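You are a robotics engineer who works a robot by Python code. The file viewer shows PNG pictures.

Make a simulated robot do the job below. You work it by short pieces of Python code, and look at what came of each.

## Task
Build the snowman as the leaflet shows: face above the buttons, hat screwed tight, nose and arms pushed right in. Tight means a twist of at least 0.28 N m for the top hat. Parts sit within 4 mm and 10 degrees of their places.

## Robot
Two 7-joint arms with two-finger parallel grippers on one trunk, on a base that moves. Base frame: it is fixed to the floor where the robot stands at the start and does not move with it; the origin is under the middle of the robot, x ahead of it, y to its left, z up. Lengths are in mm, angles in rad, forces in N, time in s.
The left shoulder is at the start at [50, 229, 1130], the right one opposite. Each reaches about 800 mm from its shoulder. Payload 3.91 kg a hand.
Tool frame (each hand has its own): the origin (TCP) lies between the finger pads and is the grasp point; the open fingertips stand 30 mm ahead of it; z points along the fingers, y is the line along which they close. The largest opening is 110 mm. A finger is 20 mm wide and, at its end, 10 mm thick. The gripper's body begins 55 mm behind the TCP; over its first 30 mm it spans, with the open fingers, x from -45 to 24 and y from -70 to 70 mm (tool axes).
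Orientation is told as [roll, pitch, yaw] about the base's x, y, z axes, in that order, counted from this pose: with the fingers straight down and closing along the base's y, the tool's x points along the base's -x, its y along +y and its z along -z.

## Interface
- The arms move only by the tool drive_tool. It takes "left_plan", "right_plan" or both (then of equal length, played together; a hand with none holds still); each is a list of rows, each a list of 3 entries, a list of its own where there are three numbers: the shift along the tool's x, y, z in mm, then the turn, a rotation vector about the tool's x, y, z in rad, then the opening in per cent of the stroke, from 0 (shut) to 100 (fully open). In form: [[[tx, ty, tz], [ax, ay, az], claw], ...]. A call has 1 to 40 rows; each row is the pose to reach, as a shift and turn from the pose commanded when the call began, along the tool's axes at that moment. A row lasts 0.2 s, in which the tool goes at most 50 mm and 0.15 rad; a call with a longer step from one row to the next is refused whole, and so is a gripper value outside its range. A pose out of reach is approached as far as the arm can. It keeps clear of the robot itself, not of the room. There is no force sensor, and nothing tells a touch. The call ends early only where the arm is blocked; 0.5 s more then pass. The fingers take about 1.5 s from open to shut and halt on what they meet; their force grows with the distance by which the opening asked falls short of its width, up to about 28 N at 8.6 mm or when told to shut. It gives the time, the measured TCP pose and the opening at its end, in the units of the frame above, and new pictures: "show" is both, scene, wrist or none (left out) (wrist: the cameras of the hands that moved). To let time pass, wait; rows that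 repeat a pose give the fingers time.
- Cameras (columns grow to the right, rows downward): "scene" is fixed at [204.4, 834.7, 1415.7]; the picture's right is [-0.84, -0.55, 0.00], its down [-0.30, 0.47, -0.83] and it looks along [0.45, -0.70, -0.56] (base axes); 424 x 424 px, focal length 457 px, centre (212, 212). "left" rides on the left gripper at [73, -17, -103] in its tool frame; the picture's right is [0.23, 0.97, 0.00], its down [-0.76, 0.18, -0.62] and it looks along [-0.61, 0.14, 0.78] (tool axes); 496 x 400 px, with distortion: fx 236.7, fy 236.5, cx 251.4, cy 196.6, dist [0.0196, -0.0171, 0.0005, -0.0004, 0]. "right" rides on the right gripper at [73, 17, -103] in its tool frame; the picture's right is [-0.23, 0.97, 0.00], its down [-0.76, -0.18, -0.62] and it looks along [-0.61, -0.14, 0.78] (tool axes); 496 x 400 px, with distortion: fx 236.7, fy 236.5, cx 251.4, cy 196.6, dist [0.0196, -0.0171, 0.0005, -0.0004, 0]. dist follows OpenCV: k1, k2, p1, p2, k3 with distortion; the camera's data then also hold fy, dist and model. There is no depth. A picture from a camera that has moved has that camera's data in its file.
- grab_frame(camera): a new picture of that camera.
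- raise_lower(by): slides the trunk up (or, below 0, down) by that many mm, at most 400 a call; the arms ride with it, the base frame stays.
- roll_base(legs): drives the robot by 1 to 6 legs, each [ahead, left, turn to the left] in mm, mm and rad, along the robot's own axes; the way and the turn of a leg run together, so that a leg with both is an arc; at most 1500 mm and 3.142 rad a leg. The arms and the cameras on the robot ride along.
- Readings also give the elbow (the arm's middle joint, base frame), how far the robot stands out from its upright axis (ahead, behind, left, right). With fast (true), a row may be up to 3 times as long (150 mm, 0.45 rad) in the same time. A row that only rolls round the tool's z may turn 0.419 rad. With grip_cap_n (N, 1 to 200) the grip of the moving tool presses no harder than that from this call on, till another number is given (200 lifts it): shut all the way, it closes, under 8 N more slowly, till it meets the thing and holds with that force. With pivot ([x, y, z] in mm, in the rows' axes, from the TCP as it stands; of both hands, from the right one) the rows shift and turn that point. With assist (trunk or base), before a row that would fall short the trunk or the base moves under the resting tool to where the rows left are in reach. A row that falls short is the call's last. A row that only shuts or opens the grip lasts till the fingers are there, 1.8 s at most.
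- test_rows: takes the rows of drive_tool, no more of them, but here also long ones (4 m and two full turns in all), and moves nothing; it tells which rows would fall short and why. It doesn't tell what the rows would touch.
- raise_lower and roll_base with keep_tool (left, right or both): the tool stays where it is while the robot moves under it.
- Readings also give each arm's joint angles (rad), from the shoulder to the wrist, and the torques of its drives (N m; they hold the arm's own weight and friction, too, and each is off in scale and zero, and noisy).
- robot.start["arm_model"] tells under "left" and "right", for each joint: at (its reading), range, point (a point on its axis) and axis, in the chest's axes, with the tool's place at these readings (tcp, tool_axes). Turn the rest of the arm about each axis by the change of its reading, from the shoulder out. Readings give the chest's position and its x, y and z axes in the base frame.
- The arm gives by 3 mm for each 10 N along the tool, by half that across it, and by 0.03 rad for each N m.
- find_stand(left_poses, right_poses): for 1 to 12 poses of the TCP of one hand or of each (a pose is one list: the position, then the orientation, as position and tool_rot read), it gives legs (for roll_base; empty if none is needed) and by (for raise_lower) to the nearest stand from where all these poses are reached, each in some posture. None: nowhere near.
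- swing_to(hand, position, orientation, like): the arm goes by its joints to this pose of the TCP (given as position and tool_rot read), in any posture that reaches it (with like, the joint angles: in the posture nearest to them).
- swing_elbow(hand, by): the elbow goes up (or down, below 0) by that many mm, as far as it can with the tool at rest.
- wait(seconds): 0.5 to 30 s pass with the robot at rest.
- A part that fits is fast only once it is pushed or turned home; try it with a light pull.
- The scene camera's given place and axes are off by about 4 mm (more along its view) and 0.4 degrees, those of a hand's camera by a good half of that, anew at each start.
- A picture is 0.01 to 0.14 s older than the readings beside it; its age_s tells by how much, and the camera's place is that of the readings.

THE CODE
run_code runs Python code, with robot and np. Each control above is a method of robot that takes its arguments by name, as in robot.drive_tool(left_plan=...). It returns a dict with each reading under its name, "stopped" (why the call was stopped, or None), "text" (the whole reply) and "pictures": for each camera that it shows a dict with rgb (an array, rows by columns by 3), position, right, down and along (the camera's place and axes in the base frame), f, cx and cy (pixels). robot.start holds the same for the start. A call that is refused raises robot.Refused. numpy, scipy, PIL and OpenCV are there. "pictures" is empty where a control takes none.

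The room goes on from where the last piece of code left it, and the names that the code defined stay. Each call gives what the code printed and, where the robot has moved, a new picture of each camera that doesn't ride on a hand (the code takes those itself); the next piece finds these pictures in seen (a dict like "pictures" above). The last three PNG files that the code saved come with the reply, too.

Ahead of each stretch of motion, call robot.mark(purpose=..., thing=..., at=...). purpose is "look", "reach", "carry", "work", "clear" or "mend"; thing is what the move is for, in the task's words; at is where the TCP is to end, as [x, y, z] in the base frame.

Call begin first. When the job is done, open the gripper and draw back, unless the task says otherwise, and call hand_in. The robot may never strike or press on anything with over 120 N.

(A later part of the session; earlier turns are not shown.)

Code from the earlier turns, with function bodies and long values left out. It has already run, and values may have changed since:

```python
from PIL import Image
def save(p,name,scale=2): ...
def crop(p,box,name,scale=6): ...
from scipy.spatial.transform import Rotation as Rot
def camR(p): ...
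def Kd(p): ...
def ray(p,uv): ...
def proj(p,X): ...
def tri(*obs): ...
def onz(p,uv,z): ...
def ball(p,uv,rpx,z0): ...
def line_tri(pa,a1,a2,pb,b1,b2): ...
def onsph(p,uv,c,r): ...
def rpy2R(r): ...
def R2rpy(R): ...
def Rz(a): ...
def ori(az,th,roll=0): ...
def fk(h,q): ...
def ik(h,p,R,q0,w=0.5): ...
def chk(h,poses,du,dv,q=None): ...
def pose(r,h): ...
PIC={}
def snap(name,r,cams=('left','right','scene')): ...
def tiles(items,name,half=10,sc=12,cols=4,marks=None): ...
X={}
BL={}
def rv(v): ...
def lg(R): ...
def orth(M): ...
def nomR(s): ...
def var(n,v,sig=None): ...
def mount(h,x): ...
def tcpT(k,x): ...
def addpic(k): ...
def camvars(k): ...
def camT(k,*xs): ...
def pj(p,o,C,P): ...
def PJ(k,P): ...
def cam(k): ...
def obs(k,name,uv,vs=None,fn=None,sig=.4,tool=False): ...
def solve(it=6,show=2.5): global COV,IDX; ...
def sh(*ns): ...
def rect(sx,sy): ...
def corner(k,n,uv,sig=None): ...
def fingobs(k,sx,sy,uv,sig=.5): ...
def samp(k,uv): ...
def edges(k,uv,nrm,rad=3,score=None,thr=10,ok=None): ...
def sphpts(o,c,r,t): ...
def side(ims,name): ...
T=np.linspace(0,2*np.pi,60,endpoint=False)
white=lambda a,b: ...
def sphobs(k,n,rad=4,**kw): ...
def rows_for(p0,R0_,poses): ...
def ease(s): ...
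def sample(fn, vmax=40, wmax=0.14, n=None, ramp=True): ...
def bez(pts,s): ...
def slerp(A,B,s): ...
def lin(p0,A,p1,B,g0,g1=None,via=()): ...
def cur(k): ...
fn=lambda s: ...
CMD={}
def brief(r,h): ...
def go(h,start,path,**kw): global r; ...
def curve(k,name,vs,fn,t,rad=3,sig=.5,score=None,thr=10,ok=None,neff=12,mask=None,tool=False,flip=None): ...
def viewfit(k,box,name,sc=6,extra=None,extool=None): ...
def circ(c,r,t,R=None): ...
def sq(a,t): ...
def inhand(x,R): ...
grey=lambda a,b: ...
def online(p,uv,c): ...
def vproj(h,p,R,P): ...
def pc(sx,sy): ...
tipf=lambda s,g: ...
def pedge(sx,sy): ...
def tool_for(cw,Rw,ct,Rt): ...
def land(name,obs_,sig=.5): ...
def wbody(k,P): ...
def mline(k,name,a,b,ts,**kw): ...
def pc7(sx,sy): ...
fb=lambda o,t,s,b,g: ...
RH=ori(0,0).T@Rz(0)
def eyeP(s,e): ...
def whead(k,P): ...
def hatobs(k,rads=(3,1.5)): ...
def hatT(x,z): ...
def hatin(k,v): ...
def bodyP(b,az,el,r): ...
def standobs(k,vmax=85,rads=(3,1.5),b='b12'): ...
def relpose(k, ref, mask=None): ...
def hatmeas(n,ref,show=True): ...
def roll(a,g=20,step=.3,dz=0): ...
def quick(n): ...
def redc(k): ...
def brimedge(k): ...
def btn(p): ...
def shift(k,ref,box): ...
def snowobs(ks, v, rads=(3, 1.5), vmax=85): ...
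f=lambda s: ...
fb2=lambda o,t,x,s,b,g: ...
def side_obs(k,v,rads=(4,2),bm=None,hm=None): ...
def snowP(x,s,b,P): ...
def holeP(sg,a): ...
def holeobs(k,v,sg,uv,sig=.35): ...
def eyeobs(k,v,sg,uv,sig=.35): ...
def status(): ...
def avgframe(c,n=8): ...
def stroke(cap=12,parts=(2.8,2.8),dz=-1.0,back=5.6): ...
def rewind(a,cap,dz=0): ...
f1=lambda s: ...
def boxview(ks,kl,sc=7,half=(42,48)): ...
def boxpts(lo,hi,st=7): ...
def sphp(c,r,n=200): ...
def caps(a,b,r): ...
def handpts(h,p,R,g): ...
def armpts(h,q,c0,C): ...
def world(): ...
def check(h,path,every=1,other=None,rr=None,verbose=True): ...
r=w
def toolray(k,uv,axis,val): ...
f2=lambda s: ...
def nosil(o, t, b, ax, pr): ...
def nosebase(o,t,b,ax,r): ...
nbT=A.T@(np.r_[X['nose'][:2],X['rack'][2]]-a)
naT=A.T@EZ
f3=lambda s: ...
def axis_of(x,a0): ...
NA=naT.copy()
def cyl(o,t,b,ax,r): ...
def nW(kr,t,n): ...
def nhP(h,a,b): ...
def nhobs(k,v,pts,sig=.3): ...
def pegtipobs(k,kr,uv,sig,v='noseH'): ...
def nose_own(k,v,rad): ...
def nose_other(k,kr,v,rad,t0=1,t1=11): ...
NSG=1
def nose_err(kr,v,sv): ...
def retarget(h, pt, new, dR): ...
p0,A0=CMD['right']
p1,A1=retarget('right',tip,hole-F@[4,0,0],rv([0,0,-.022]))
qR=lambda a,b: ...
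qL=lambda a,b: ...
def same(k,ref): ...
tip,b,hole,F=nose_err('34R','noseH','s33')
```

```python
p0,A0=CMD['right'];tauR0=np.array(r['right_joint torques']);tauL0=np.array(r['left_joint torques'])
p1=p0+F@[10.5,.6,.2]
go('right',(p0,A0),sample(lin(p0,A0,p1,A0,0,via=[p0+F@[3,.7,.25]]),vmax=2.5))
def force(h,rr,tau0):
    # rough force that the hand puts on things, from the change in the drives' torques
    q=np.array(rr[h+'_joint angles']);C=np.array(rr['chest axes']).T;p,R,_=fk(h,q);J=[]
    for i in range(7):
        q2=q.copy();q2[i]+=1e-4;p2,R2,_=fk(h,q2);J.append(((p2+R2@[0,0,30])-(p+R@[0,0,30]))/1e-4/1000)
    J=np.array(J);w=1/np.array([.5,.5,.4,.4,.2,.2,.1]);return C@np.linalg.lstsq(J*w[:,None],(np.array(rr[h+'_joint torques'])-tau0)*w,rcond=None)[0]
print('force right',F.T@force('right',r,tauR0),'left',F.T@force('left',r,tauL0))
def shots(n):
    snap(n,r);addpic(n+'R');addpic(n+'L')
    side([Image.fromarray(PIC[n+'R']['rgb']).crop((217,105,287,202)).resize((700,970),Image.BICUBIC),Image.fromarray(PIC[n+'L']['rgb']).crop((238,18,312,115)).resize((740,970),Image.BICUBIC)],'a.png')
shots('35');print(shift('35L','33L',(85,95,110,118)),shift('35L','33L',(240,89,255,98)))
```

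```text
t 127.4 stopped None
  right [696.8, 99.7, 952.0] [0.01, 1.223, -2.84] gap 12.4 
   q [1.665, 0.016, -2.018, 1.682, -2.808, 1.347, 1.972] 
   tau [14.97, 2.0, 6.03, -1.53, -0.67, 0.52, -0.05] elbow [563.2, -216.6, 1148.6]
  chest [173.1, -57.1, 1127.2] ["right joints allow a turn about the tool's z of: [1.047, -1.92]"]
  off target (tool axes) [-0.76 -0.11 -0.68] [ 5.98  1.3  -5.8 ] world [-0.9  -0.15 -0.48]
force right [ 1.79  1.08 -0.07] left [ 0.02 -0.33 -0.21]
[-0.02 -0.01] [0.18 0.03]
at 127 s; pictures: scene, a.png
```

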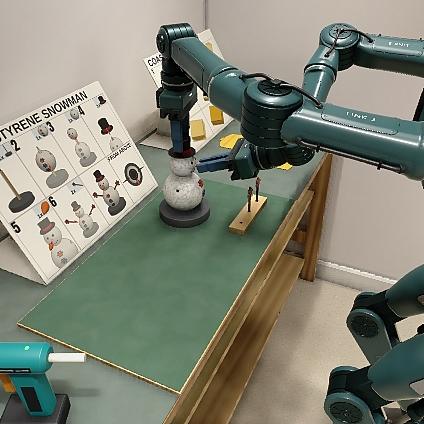

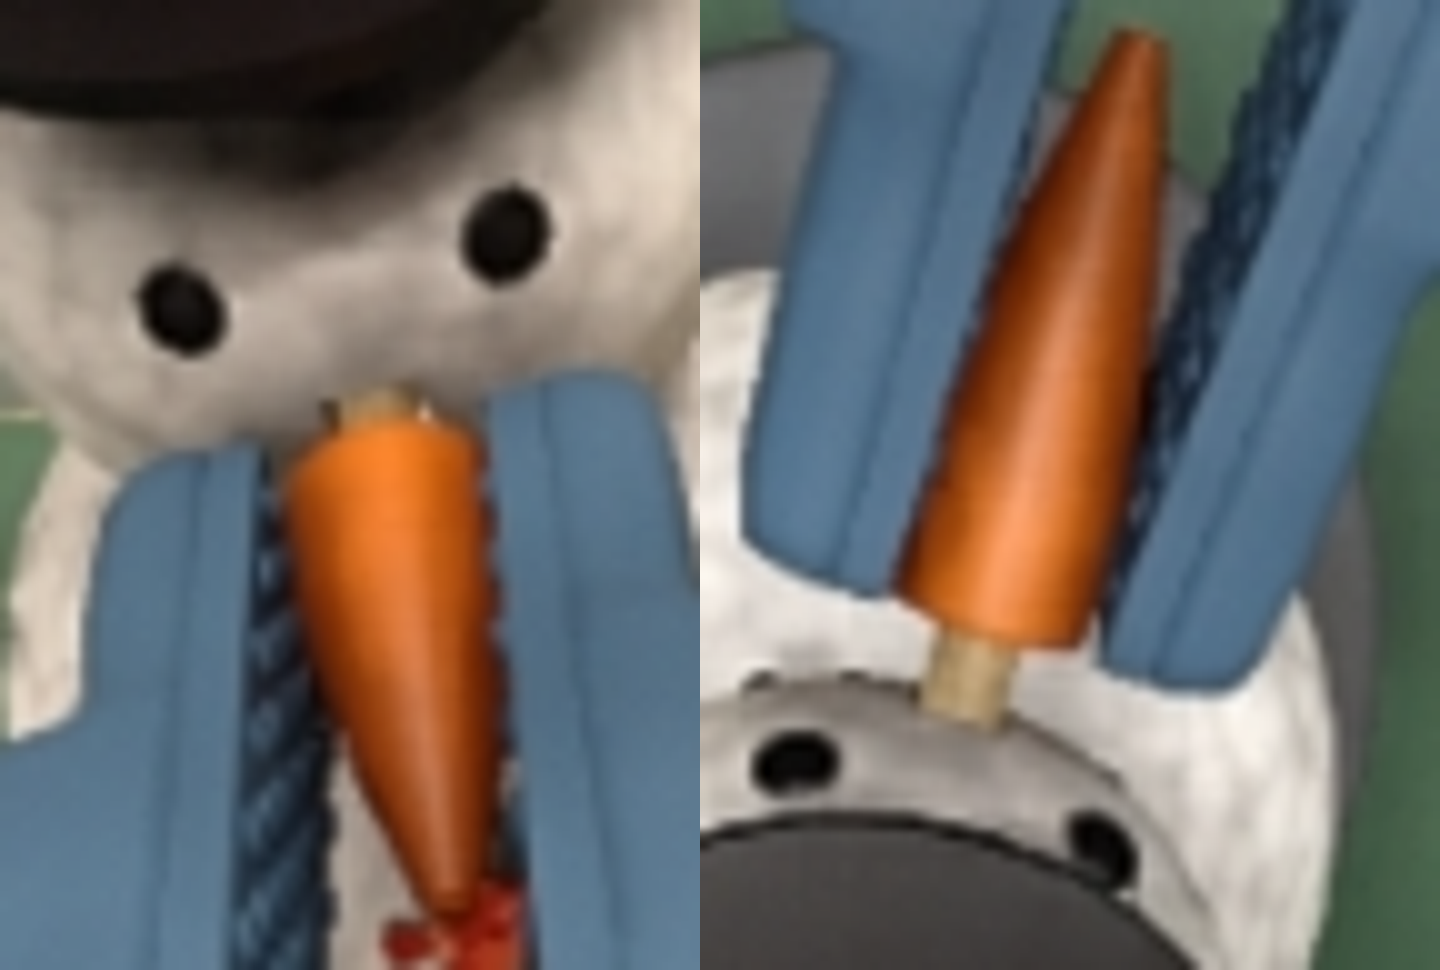

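```python
p0,A0=CMD['right'];p1=p0+F@[11,0,0]
go('right',(p0,A0),sample(lin(p0,A0,p1,A0,0),vmax=2.5))
print('force right',F.T@force('right',r,tauR0),'left',F.T@force('left',r,tauL0))
shots('36');print(shift('36L','33L',(85,95,110,118)),shift('36L','33L',(240,89,255,98)),shift('36S','33S',(156,200,213,230)))
```

```text
t 128.8 stopped None
  right [702.8, 101.5, 953.4] [0.009, 1.22, -2.842] gap 12.3 
   q [1.66, 0.014, -2.014, 1.656, -2.805, 1.325, 1.96] 
   tau [17.29, 3.51, 6.03, -5.16, -1.28, 0.13, -0.01] elbow [561.0, -219.3, 1145.6]
  chest [172.1, -57.5, 1128.7] ["right joints allow a turn about the tool's z of: [1.047, -1.92]"]
  off target (tool axes) [-1.06  0.04 -5.61] [ 5.09 -1.71 -5.15] world [-5.4  -1.62  0.92]
force right [15.26  3.61 -1.68] left [-3.21 -0.23  0.74]
[ 0.02 -0.35] [ 0.23 -0.07] [0.02 0.03]
at 129 s; pictures: scene, a.png
```

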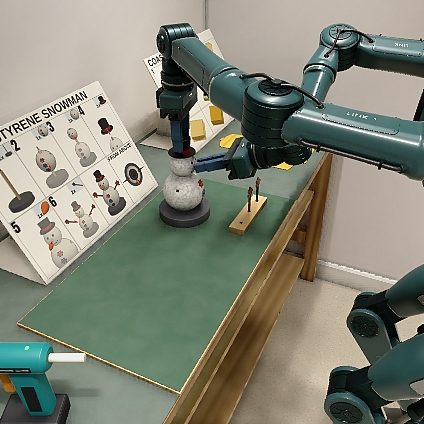

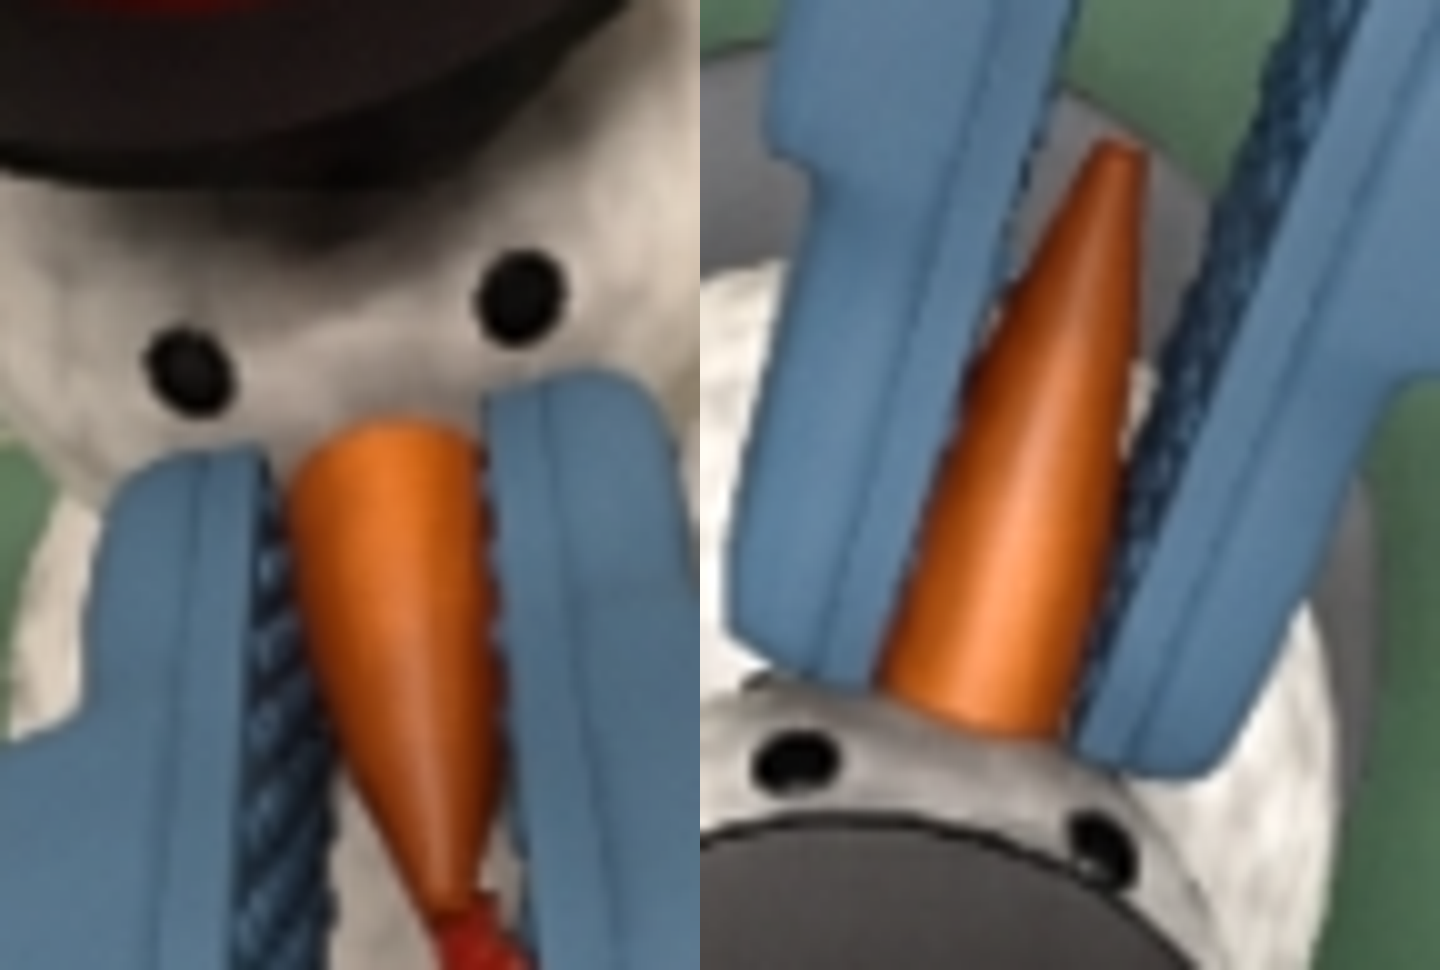

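```python
qL=lambda a,b:(238+(a-700)/10,18+b/10)
def nose_depth(k,uv):
    p=dict(PIC['33L']);o,v=ray(cam('33L'),uv);z=hole[2];P=o+v*(z-o[2])/v[2];return F.T@(P-hole)
print('carrot tip - hole',nose_depth('35L',qL(1139,32)),nose_depth('36L',qL(1125,143)),'length',X['nose'][3])
p0,A0=CMD['right'];p1=p0+F@[-6.0,0,0]
go('right',(p0,A0),sample(lin(p0,A0,p1,A0,0),vmax=2.5))
print('force right',F.T@force('right',r,tauR0),'left',F.T@force('left',r,tauL0))
shots('37');print('nose',shift('37L','36L',(272,28,286,50)),'eye',shift('37L','36L',(240,89,255,98)))
```

```text
carrot tip - hole [-38.14  -0.65   0.  ] [-32.88   0.32   0.  ] length 32.23688674814426
t 129.9 stopped None
  right [702.7, 102.0, 953.3] [0.009, 1.22, -2.846] gap 12.1 
   q [1.66, 0.014, -2.012, 1.658, -2.805, 1.335, 1.96] 
   tau [15.06, 2.14, 5.75, -1.69, -0.79, 0.69, -0.04] elbow [560.1, -222.4, 1148.8]
  chest [173.5, -56.2, 1126.3] ["right joints allow a turn about the tool's z of: [1.047, -1.92]"]
  off target (tool axes) [ 0.91 -0.57  0.1 ] [ 1.33 -1.71 -3.78] world [0.23 0.67 0.82]
force right [1.89 0.57 0.16] left [ 0.69 -0.4  -0.71]
nose [0.25 0.25] eye [0.05 0.05]
at 130 s; pictures: scene, a.png
```

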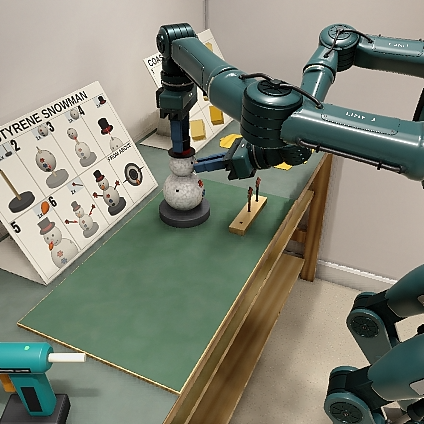

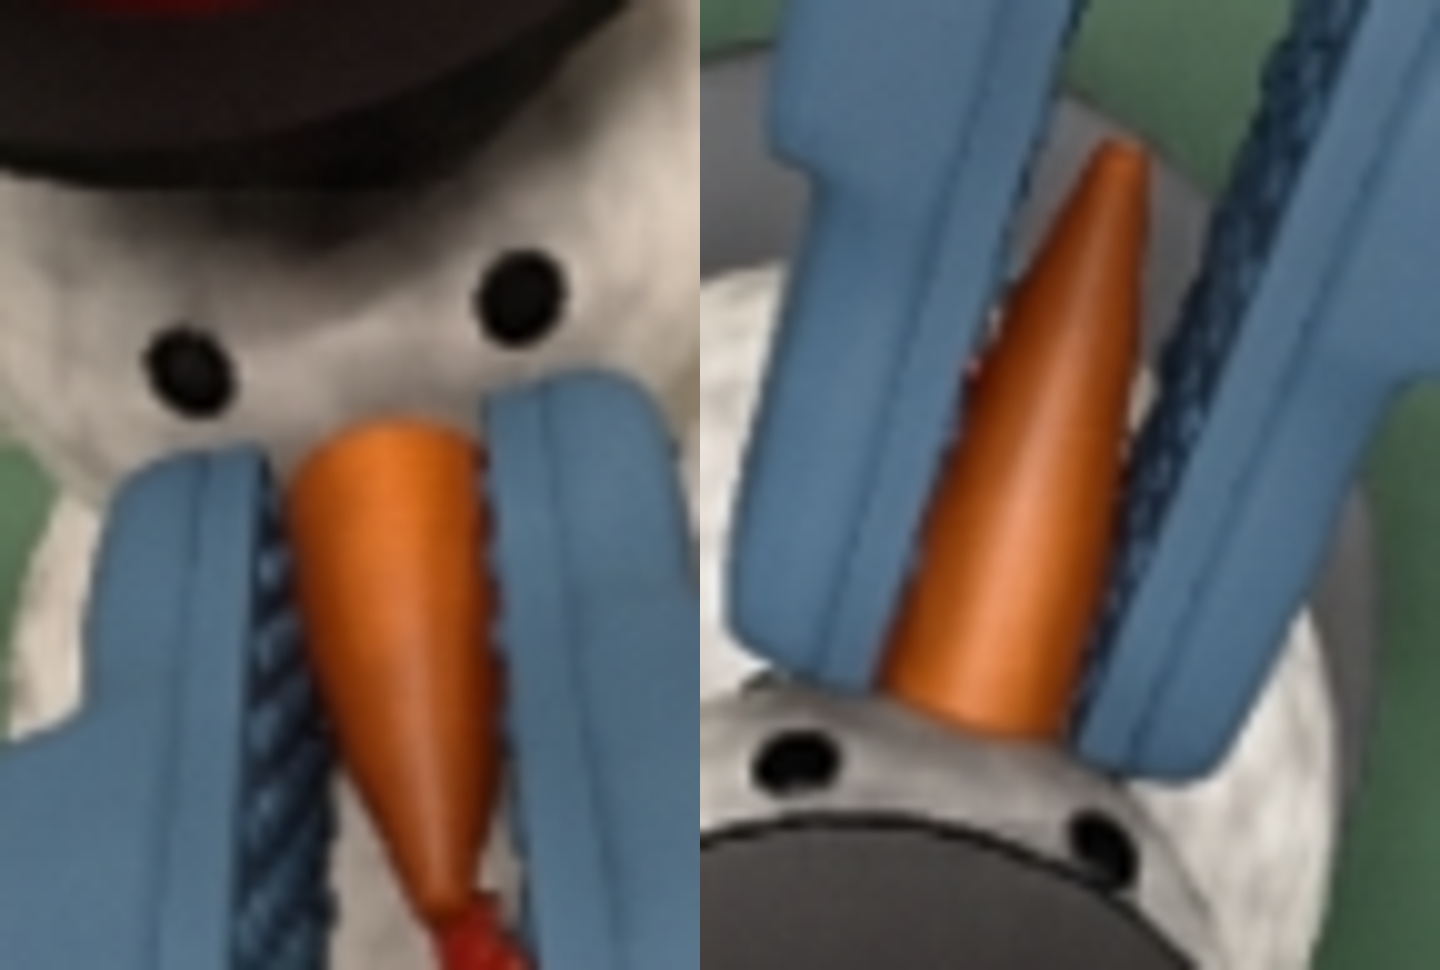

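```python
p0,A0=CMD['right'];p1=p0+F@[-2.2,0,0]
go('right',(p0,A0),[(p0+F@[-1.1,0,0],A0,0),(p1,A0,0)])
print('force right',F.T@force('right',r,tauR0),'left',F.T@force('left',r,tauL0))
shots('38');print('nose',shift('38L','37L',(272,28,286,50)),'eye',shift('38L','37L',(240,89,255,98)),'eyes in right',shift('38R','37R',(228,134,244,150)))
```

```text
t 130.6 stopped None
  right [699.2, 99.9, 952.6] [0.009, 1.22, -2.848] gap 12.1 
   q [1.66, 0.014, -2.011, 1.67, -2.805, 1.347, 1.963] 
   tau [15.65, 2.81, 6.06, -1.02, -0.78, 0.77, 0.01] elbow [561.3, -220.1, 1143.4]
  chest [173.4, -56.3, 1126.3] ["right joints allow a turn about the tool's z of: [1.047, -1.92]"]
  off target (tool axes) [-0.34  0.42 -1.3 ] [-0.55 -1.72 -3.09] world [-1.17 -0.78  0.12]
force right [-0.54 -0.45  1.65] left [ 0.43 -0.42 -0.7 ]
nose [ 1.62 -6.59] eye [-0.03  0.14] eyes in right [-0.62 -3.23]
at 131 s; pictures: scene, a.png
```

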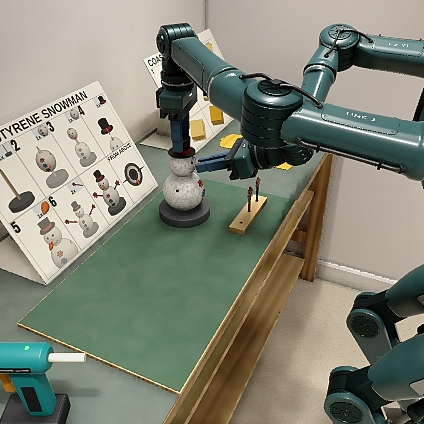

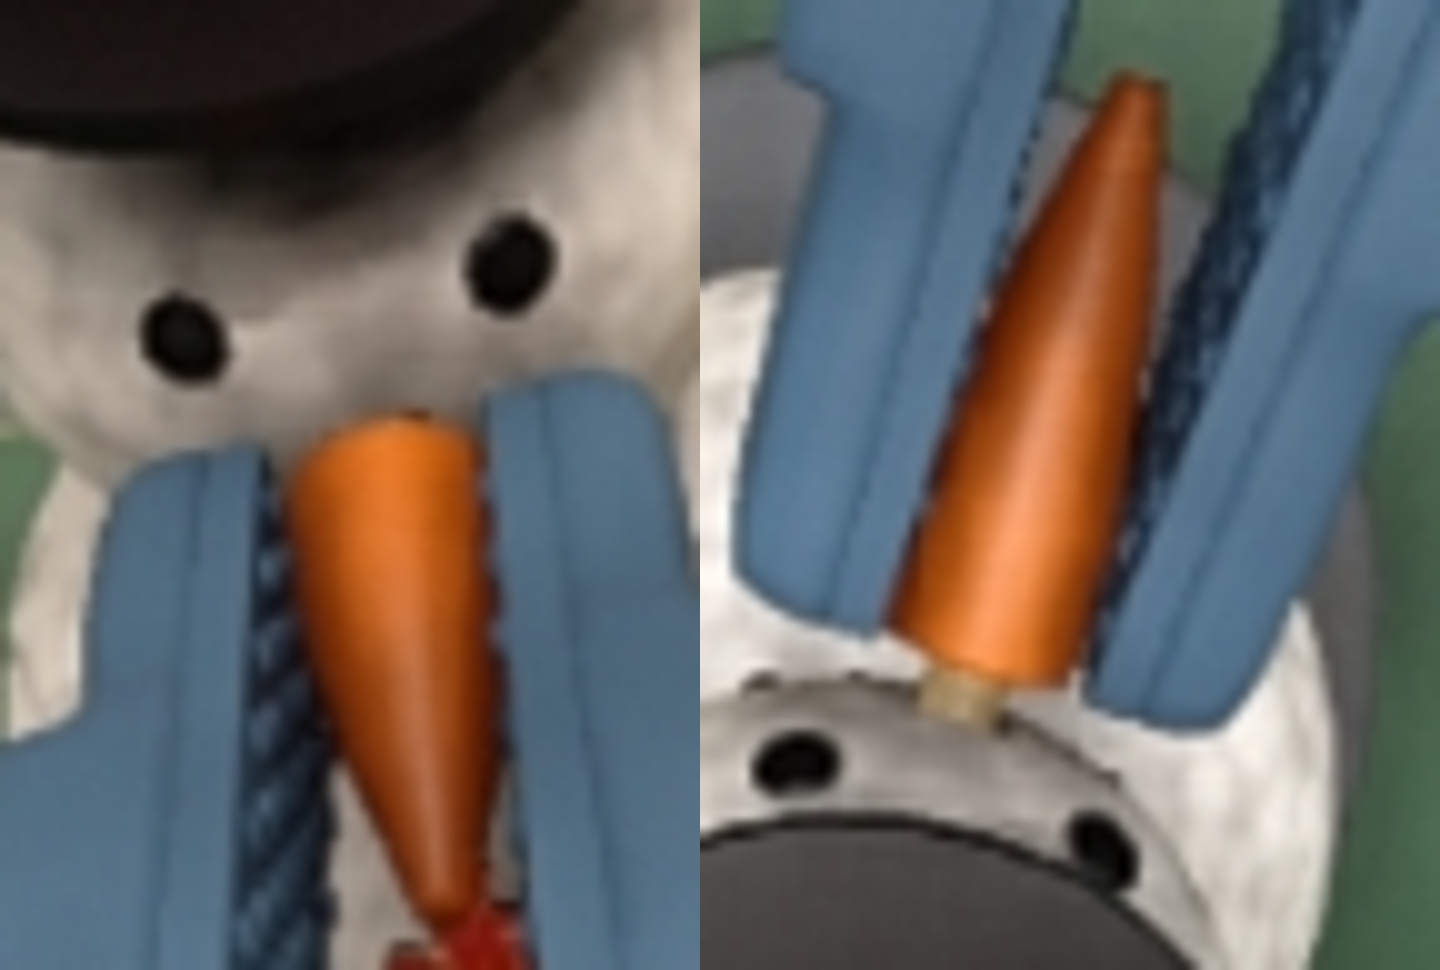

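```python
robot.mark(purpose='mend',thing='carrot nose (came loose in the pull; draw it clear)',at=(CMD['right'][0]+F@[-11.5,0,0]).tolist())
P35=CMD['right'][0]-F@[2.8,0,0]
p0,A0=CMD['right'];p1=p0+F@[-11.5,0,0]
go('right',(p0,A0),sample(lin(p0,A0,p1,A0,0),vmax=4))
print('force right',F.T@force('right',r,tauR0),'left',F.T@force('left',r,tauL0))
shots('39')
```

```text
t 131.9 stopped None
  right [688.5, 96.5, 952.7] [0.009, 1.221, -2.851] gap 12.1 
   q [1.66, 0.023, -2.011, 1.712, -2.812, 1.381, 1.976] 
   tau [14.41, 2.48, 5.28, -1.04, -0.84, 0.68, 0.08] elbow [560.4, -221.3, 1145.5]
  chest [173.4, -56.4, 1126.3] ["right joints allow a turn about the tool's z of: [1.047, -1.92]"]
  off target (tool axes) [-0.16  0.48 -1.08] [-3.36 -0.72 -2.06] world [-0.89 -0.76  0.22]
force right [ 0.55  0.09 -0.21] left [ 0.47 -0.73 -0.11]
at 132 s; pictures: scene, a.png
```

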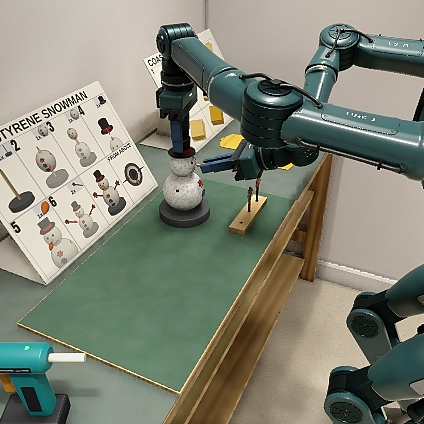

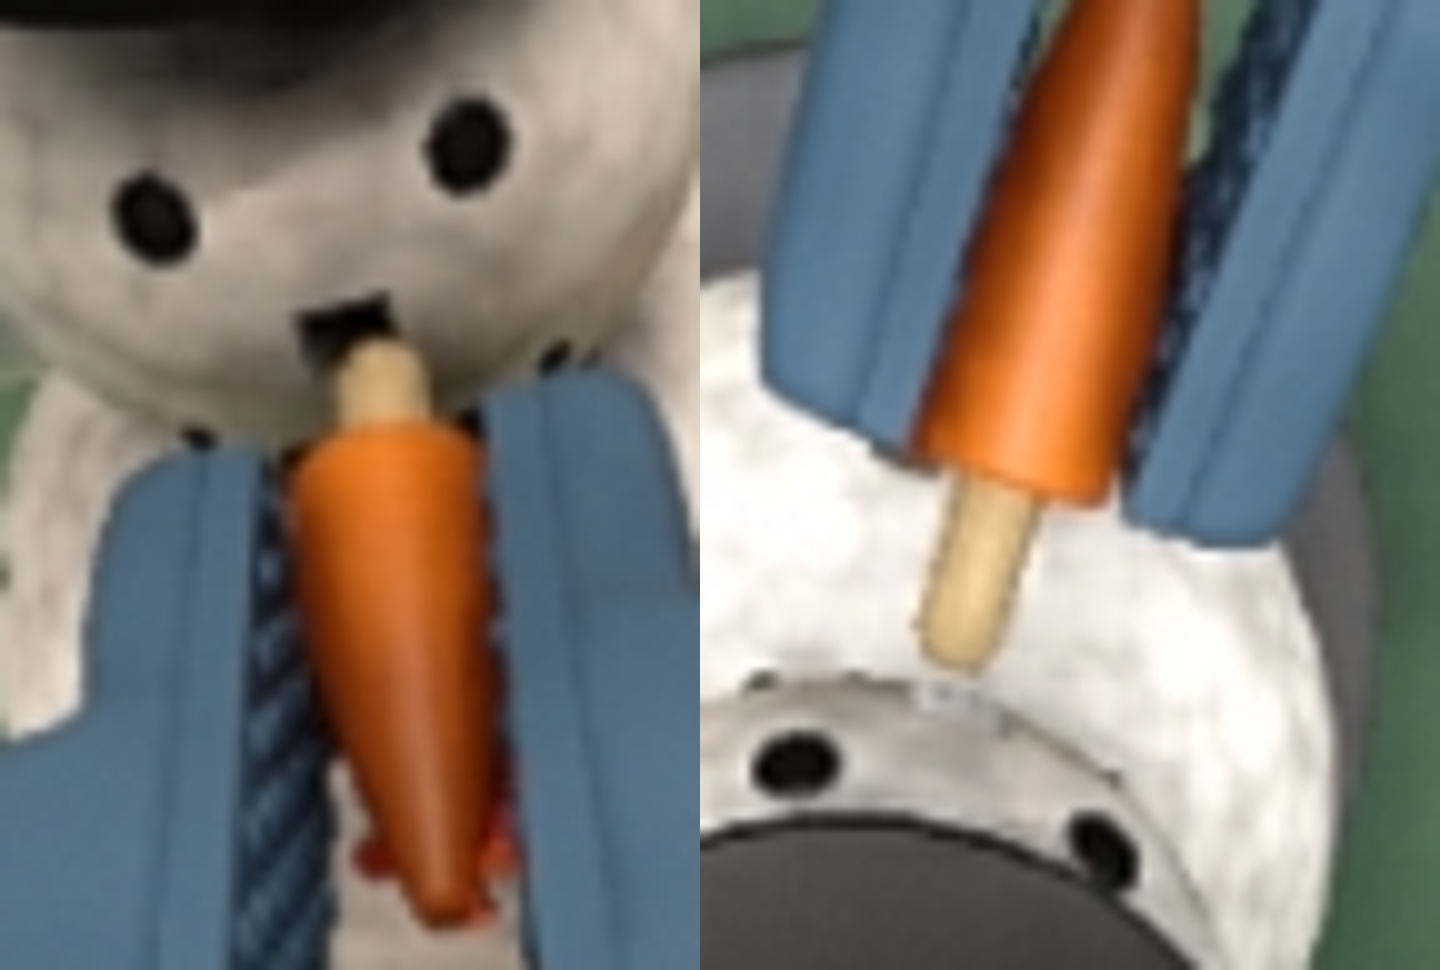

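```python
qR=lambda a,b:(217+a/10,105+b/10);qL=lambda a,b:(238+(a-700)/10,18+b/10)
same('39L','33L')
eyeobs('39R','s33',1,qR(467,145),.25);eyeobs('39R','s33',-1,qR(154,219),.25);nhobs('39R','s33',{(-1,1):qR(293,315),(1,1):qR(389,292)})
var('noseH2',X['noseH'],[.7,.4,.7,30,30]);pegtipobs('39L','39R',qL(954,671),.35,'noseH2');solve()
for rad in(2,1.3): nose_own('39R','noseH2',rad);nose_other('39L','39R','noseH2',rad,1,9);solve()
sh('noseH2');tip,b,hole,F=nose_err('39R','noseH2','s33')
```

```text
noseH2 [ 2.41 -0.14 33.05  3.89 11.58] +- [ 0.31  0.12  0.46  5.   21.55]
tip - hole (ahead,left,up) [-2.34 -1.53  0.03] base - hole [-14.47  -1.37  -0.08] axis [999.87 -13.19   8.91] cmd off [-0.58 -0.5  -0.36]
at 132 s; pictures: none, as the robot has not moved
```

```python
p0,A0=CMD['right'];p1=p0+F@[10,1.0,0]
robot.mark(purpose='work',thing='carrot nose (press it home)',at=(p0+F@[14.5,1,0]).tolist())
go('right',(p0,A0),sample(lin(p0,A0,p1,A0,0,via=[p0+F@[0,1.4,0],p0+F@[2,1.1,0]]),vmax=2))
def tipL(k):
    im=PIC[k]['rgb'].astype(float);w=np.clip((im[...,0]-im[...,1]-5)/45,0,1)[5:60,268:296];rows=w.sum(1);i=np.argmax(rows>1.5)
    return 5+i+3-rows[:i+3].sum()/rows[i+3]
def rep(n):
    shots(n);print('   force right',F.T@force('right',r,tauR0),'left',F.T@force('left',r,tauL0),'carrot tip row',round(tipL(n+'L'),2),'eye',shift(n+'L','33L',(240,89,255,98)),'stand',shift(n+'S','33S',(156,200,213,230)))
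print([round(tipL(k),2) for k in('35L','36L','37L','38L')])
rep('40')
```

```text
t 133.6 stopped None
  right [697.5, 100.6, 951.7] [0.01, 1.22, -2.848] gap 12.2 
   q [1.672, 0.01, -2.018, 1.676, -2.794, 1.347, 1.974] 
   tau [15.43, 2.72, 5.62, -1.94, -0.65, 0.52, -0.03] elbow [560.0, -220.0, 1145.7]
  chest [173.7, -56.9, 1124.3] ["right joints allow a turn about the tool's z of: [1.047, -1.92]"]
  off target (tool axes) [-1.16  0.24 -0.92] [-1.55 -1.72 -3.09] world [-1.14 -0.59 -0.78]
[np.float64(22.03), np.float64(32.57), np.float64(32.64), np.float64(26.76)]
   force right [ 3.29  0.63 -0.43] left [-0.28 -0.45  0.56] carrot tip row 24.83 eye [0.28 0.21] stand [-0.05  0.08]
at 134 s; pictures: scene, a.png
```

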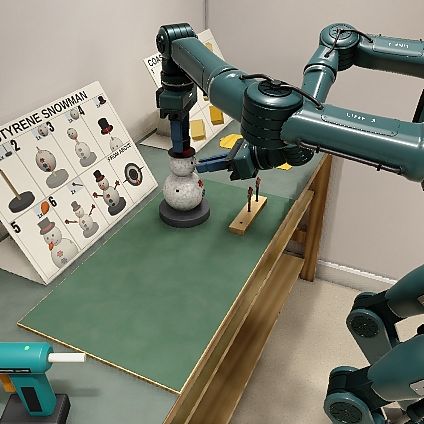

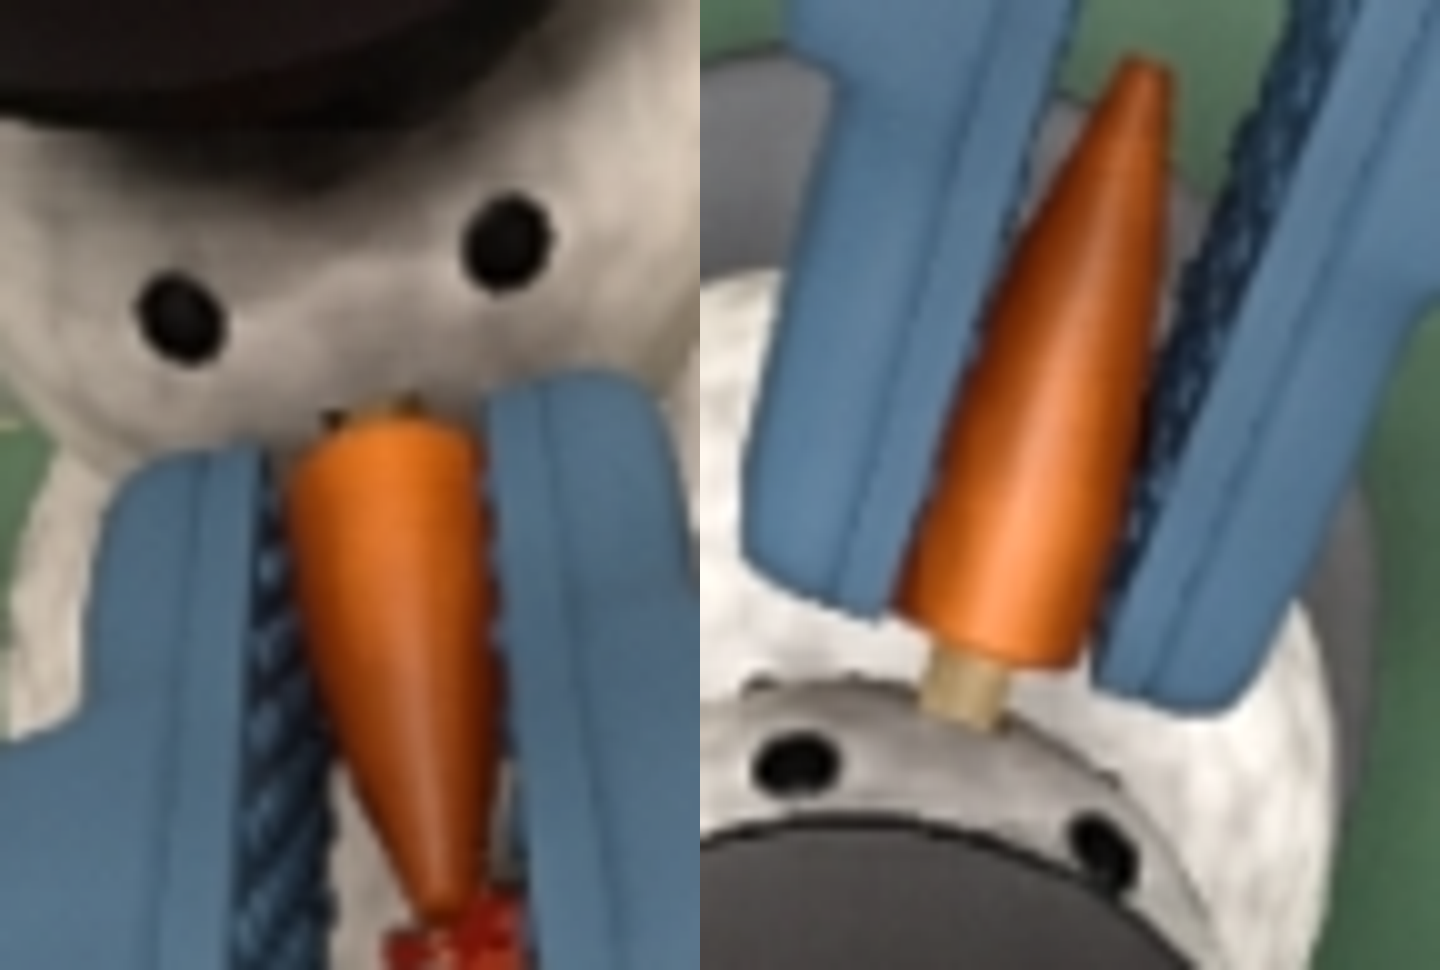

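```python
P40=CMD['right'][0].copy()
for n,d in(('41',6),('42',10),('43',14)):
    p0,A0=CMD['right'];p1=P40+F@[d,0,0]
    go('right',(p0,A0),sample(lin(p0,A0,p1,A0,0),vmax=2.5));rep(n)
```

```text
t 134.6 stopped None
  right [702.0, 101.8, 952.3] [0.011, 1.22, -2.848] gap 12.2 
   q [1.67, 0.007, -2.016, 1.656, -2.793, 1.337, 1.965] 
   tau [15.15, 2.62, 5.58, -1.57, -0.93, 0.16, -0.03] elbow [558.9, -219.4, 1142.7]
  chest [173.5, -57.2, 1124.3] ["right joints allow a turn about the tool's z of: [1.047, -1.92]"]
  off target (tool axes) [-1.06  0.46 -2.38] [-2.55 -1.71 -3.1 ] world [-2.37 -1.17 -0.18]
   force right [ 4.21  1.95 -0.94] left [-0.87 -0.69  0.31] carrot tip row 33.08 eye [0.3  0.16] stand [-0.04  0.08]
t 135.4 stopped None
  right [702.1, 102.0, 952.5] [0.012, 1.219, -2.849] gap 12.3 
   q [1.669, 0.007, -2.014, 1.653, -2.787, 1.333, 1.962] 
   tau [16.83, 2.88, 6.32, -5.16, -1.4, -0.07, -0.07] elbow [558.5, -215.2, 1144.0]
  chest [172.5, -57.3, 1125.4] ["right joints allow a turn about the tool's z of: [1.047, -1.92]"]
  off target (tool axes) [-2.19  0.36 -6.07] [-4.49 -2.71 -2.76] world [-6.09 -2.16  0.02]
   force right [15.87  4.78 -2.03] left [-2.84 -1.01  0.74] carrot tip row 32.86 eye [0.32 0.09] stand [-0.1   0.08]
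t 136.2 stopped None
  right [703.3, 104.2, 952.6] [0.009, 1.218, -2.848] gap 12.2 
   q [1.669, 0.007, -2.012, 1.646, -2.787, 1.325, 1.958] 
   tau [16.21, 4.03, 5.66, -6.07, -1.37, 0.25, -0.05] elbow [558.5, -215.2, 1144.0]
  chest [172.4, -57.3, 1125.4] ["right joints allow a turn about the tool's z of: [1.047, -1.92]"]
  off target (tool axes) [-2.85 -1.34 -8.2 ] [-0.55 -3.72 -3.11] world [-8.71 -1.15  0.12]
   force right [18.15  3.48 -3.22] left [-6.92 -0.37  1.85] carrot tip row 32.75 eye [ 0.54 -0.02] stand [-0.66  0.19]
at 136 s; pictures: scene, a.png
```

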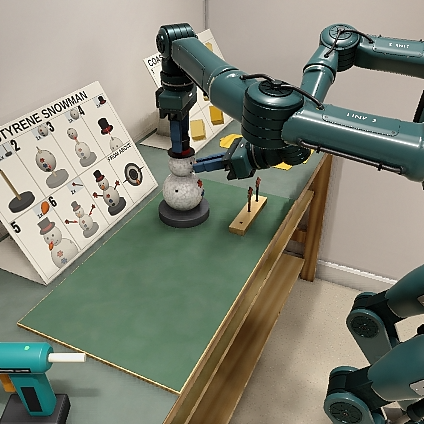

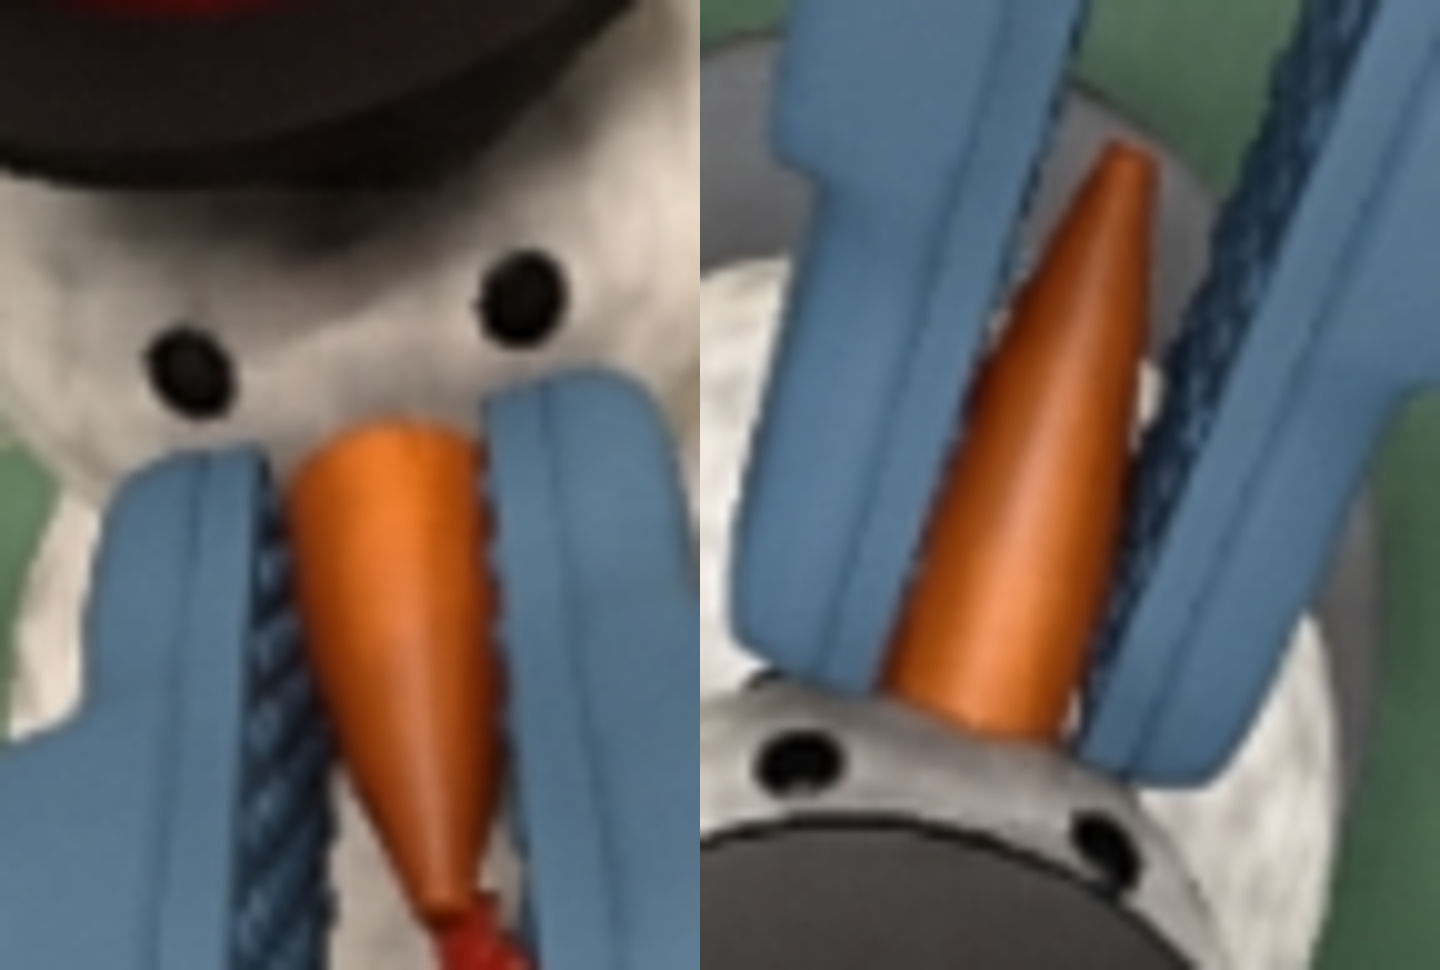

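```python
p0,A0=CMD['right'];p1=P40+F@[7.3,0,0]
go('right',(p0,A0),sample(lin(p0,A0,p1,A0,0),vmax=3));rep('44')
p0,A0=CMD['right'];p1=P40+F@[3.3,0,0]
go('right',(p0,A0),[(p0,A0,0)]*3+sample(lin(p0,A0,p1,A0,0),vmax=1.2,ramp=False),grip_cap_n=1);rep('45')
```

```text
t 137.1 stopped None
  right [703.5, 104.2, 952.4] [0.009, 1.221, -2.847] gap 12.2 
   q [1.667, 0.009, -2.012, 1.651, -2.796, 1.328, 1.96] 
   tau [14.21, 2.29, 5.27, -3.13, -0.76, 0.61, -0.03] elbow [560.0, -218.5, 1146.2]
  chest [173.0, -55.6, 1125.8] ["right joints allow a turn about the tool's z of: [1.047, -1.92]"]
  off target (tool axes) [-0.69 -1.4  -1.65] [ 0.4  -0.72 -3.43] world [-2.11  0.84 -0.08]
   force right [ 7.03  1.46 -2.42] left [-3.59 -1.35  0.5 ] carrot tip row 32.87 eye [0.6  0.09] stand [-0.7  0.2]
t 139.0 stopped None
  right [700.9, 102.8, 952.3] [0.003, 1.224, -2.853] gap 13.7 
   q [1.663, 0.01, -2.012, 1.66, -2.803, 1.34, 1.967] 
   tau [14.84, 3.43, 5.02, -1.02, -0.5, 0.95, 0.02] elbow [558.1, -215.0, 1146.7]
  chest [173.3, -55.4, 1125.8] ["right joints allow a turn about the tool's z of: [1.047, -1.92]"]
  off target (tool axes) [-0.4  -0.86 -0.58] [ 0.76  2.27 -1.36] world [-0.89  0.63 -0.18]
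   force right [-0.8  -1.84  0.18] left [-1.59 -1.12 -0.46] carrot tip row 33.56 eye [0.53 0.46] stand [-0.66  0.19]
at 139 s; pictures: scene, a.png
```

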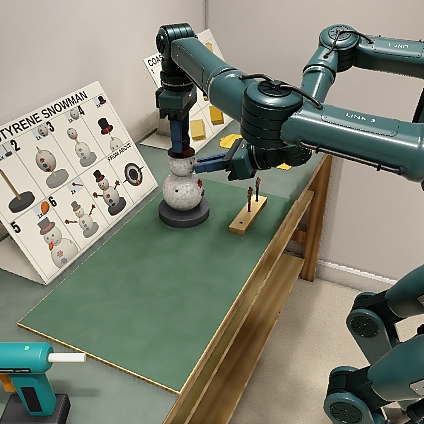

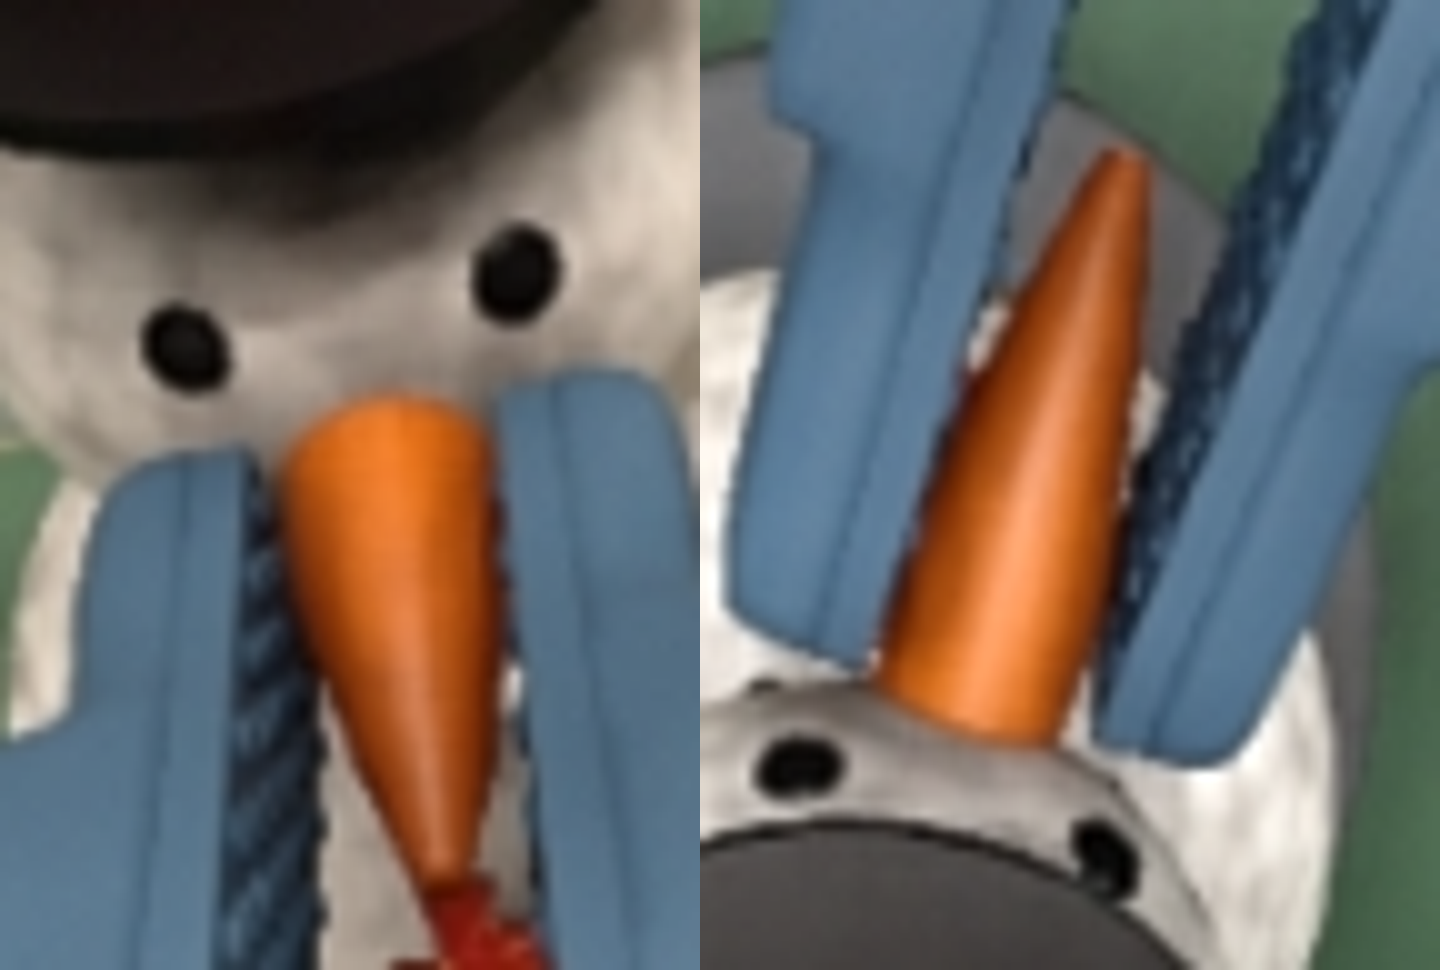

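```python
for nm,uv,d,c in relpose('32R','30R'):
    if c<25: corner('32R',nm,uv)
solve()
side([viewfit('32R',(148,128,205,230),None,10),viewfit('32R',(78,143,140,245),None,10)],'a.png')
x=X['s33'];bc=np.r_[x[:2],X['stand'][2]+X['b12'][2]];Ra=ori(x[2]+90,90-28.6)
C=np.array(r['chest axes']).T;c0=np.array(r['chest position'])
for du in(0,30,50):
    for d in(46+45+30,46+45+30+40):
        p=bc-d*Ra[:,2];q,e=ik('right',C.T@(p-c0)-[du,0,0],C.T@Ra,np.array([1.1,.3,-1,1,-1.3,1.2,-1]));print(du,d,round(e,1),q)
```

```text
0 121 0.0 [ 1.34 -0.   -0.9   0.2  -1.19  1.52 -1.66]
0 161 0.3 [ 1.39  0.03 -0.89  0.14 -1.19  1.59 -1.69]
30 121 0.0 [ 1.17  0.21 -0.91  0.76 -1.2   1.4  -1.4 ]
30 161 0.0 [ 1.2   0.27 -0.89  0.75 -1.18  1.47 -1.41]
50 121 0.0 [ 1.11  0.28 -0.92  0.94 -1.2   1.35 -1.32]
50 161 0.0 [ 1.14  0.34 -0.89  0.94 -1.17  1.42 -1.33]
at 139 s; pictures: a.png
```

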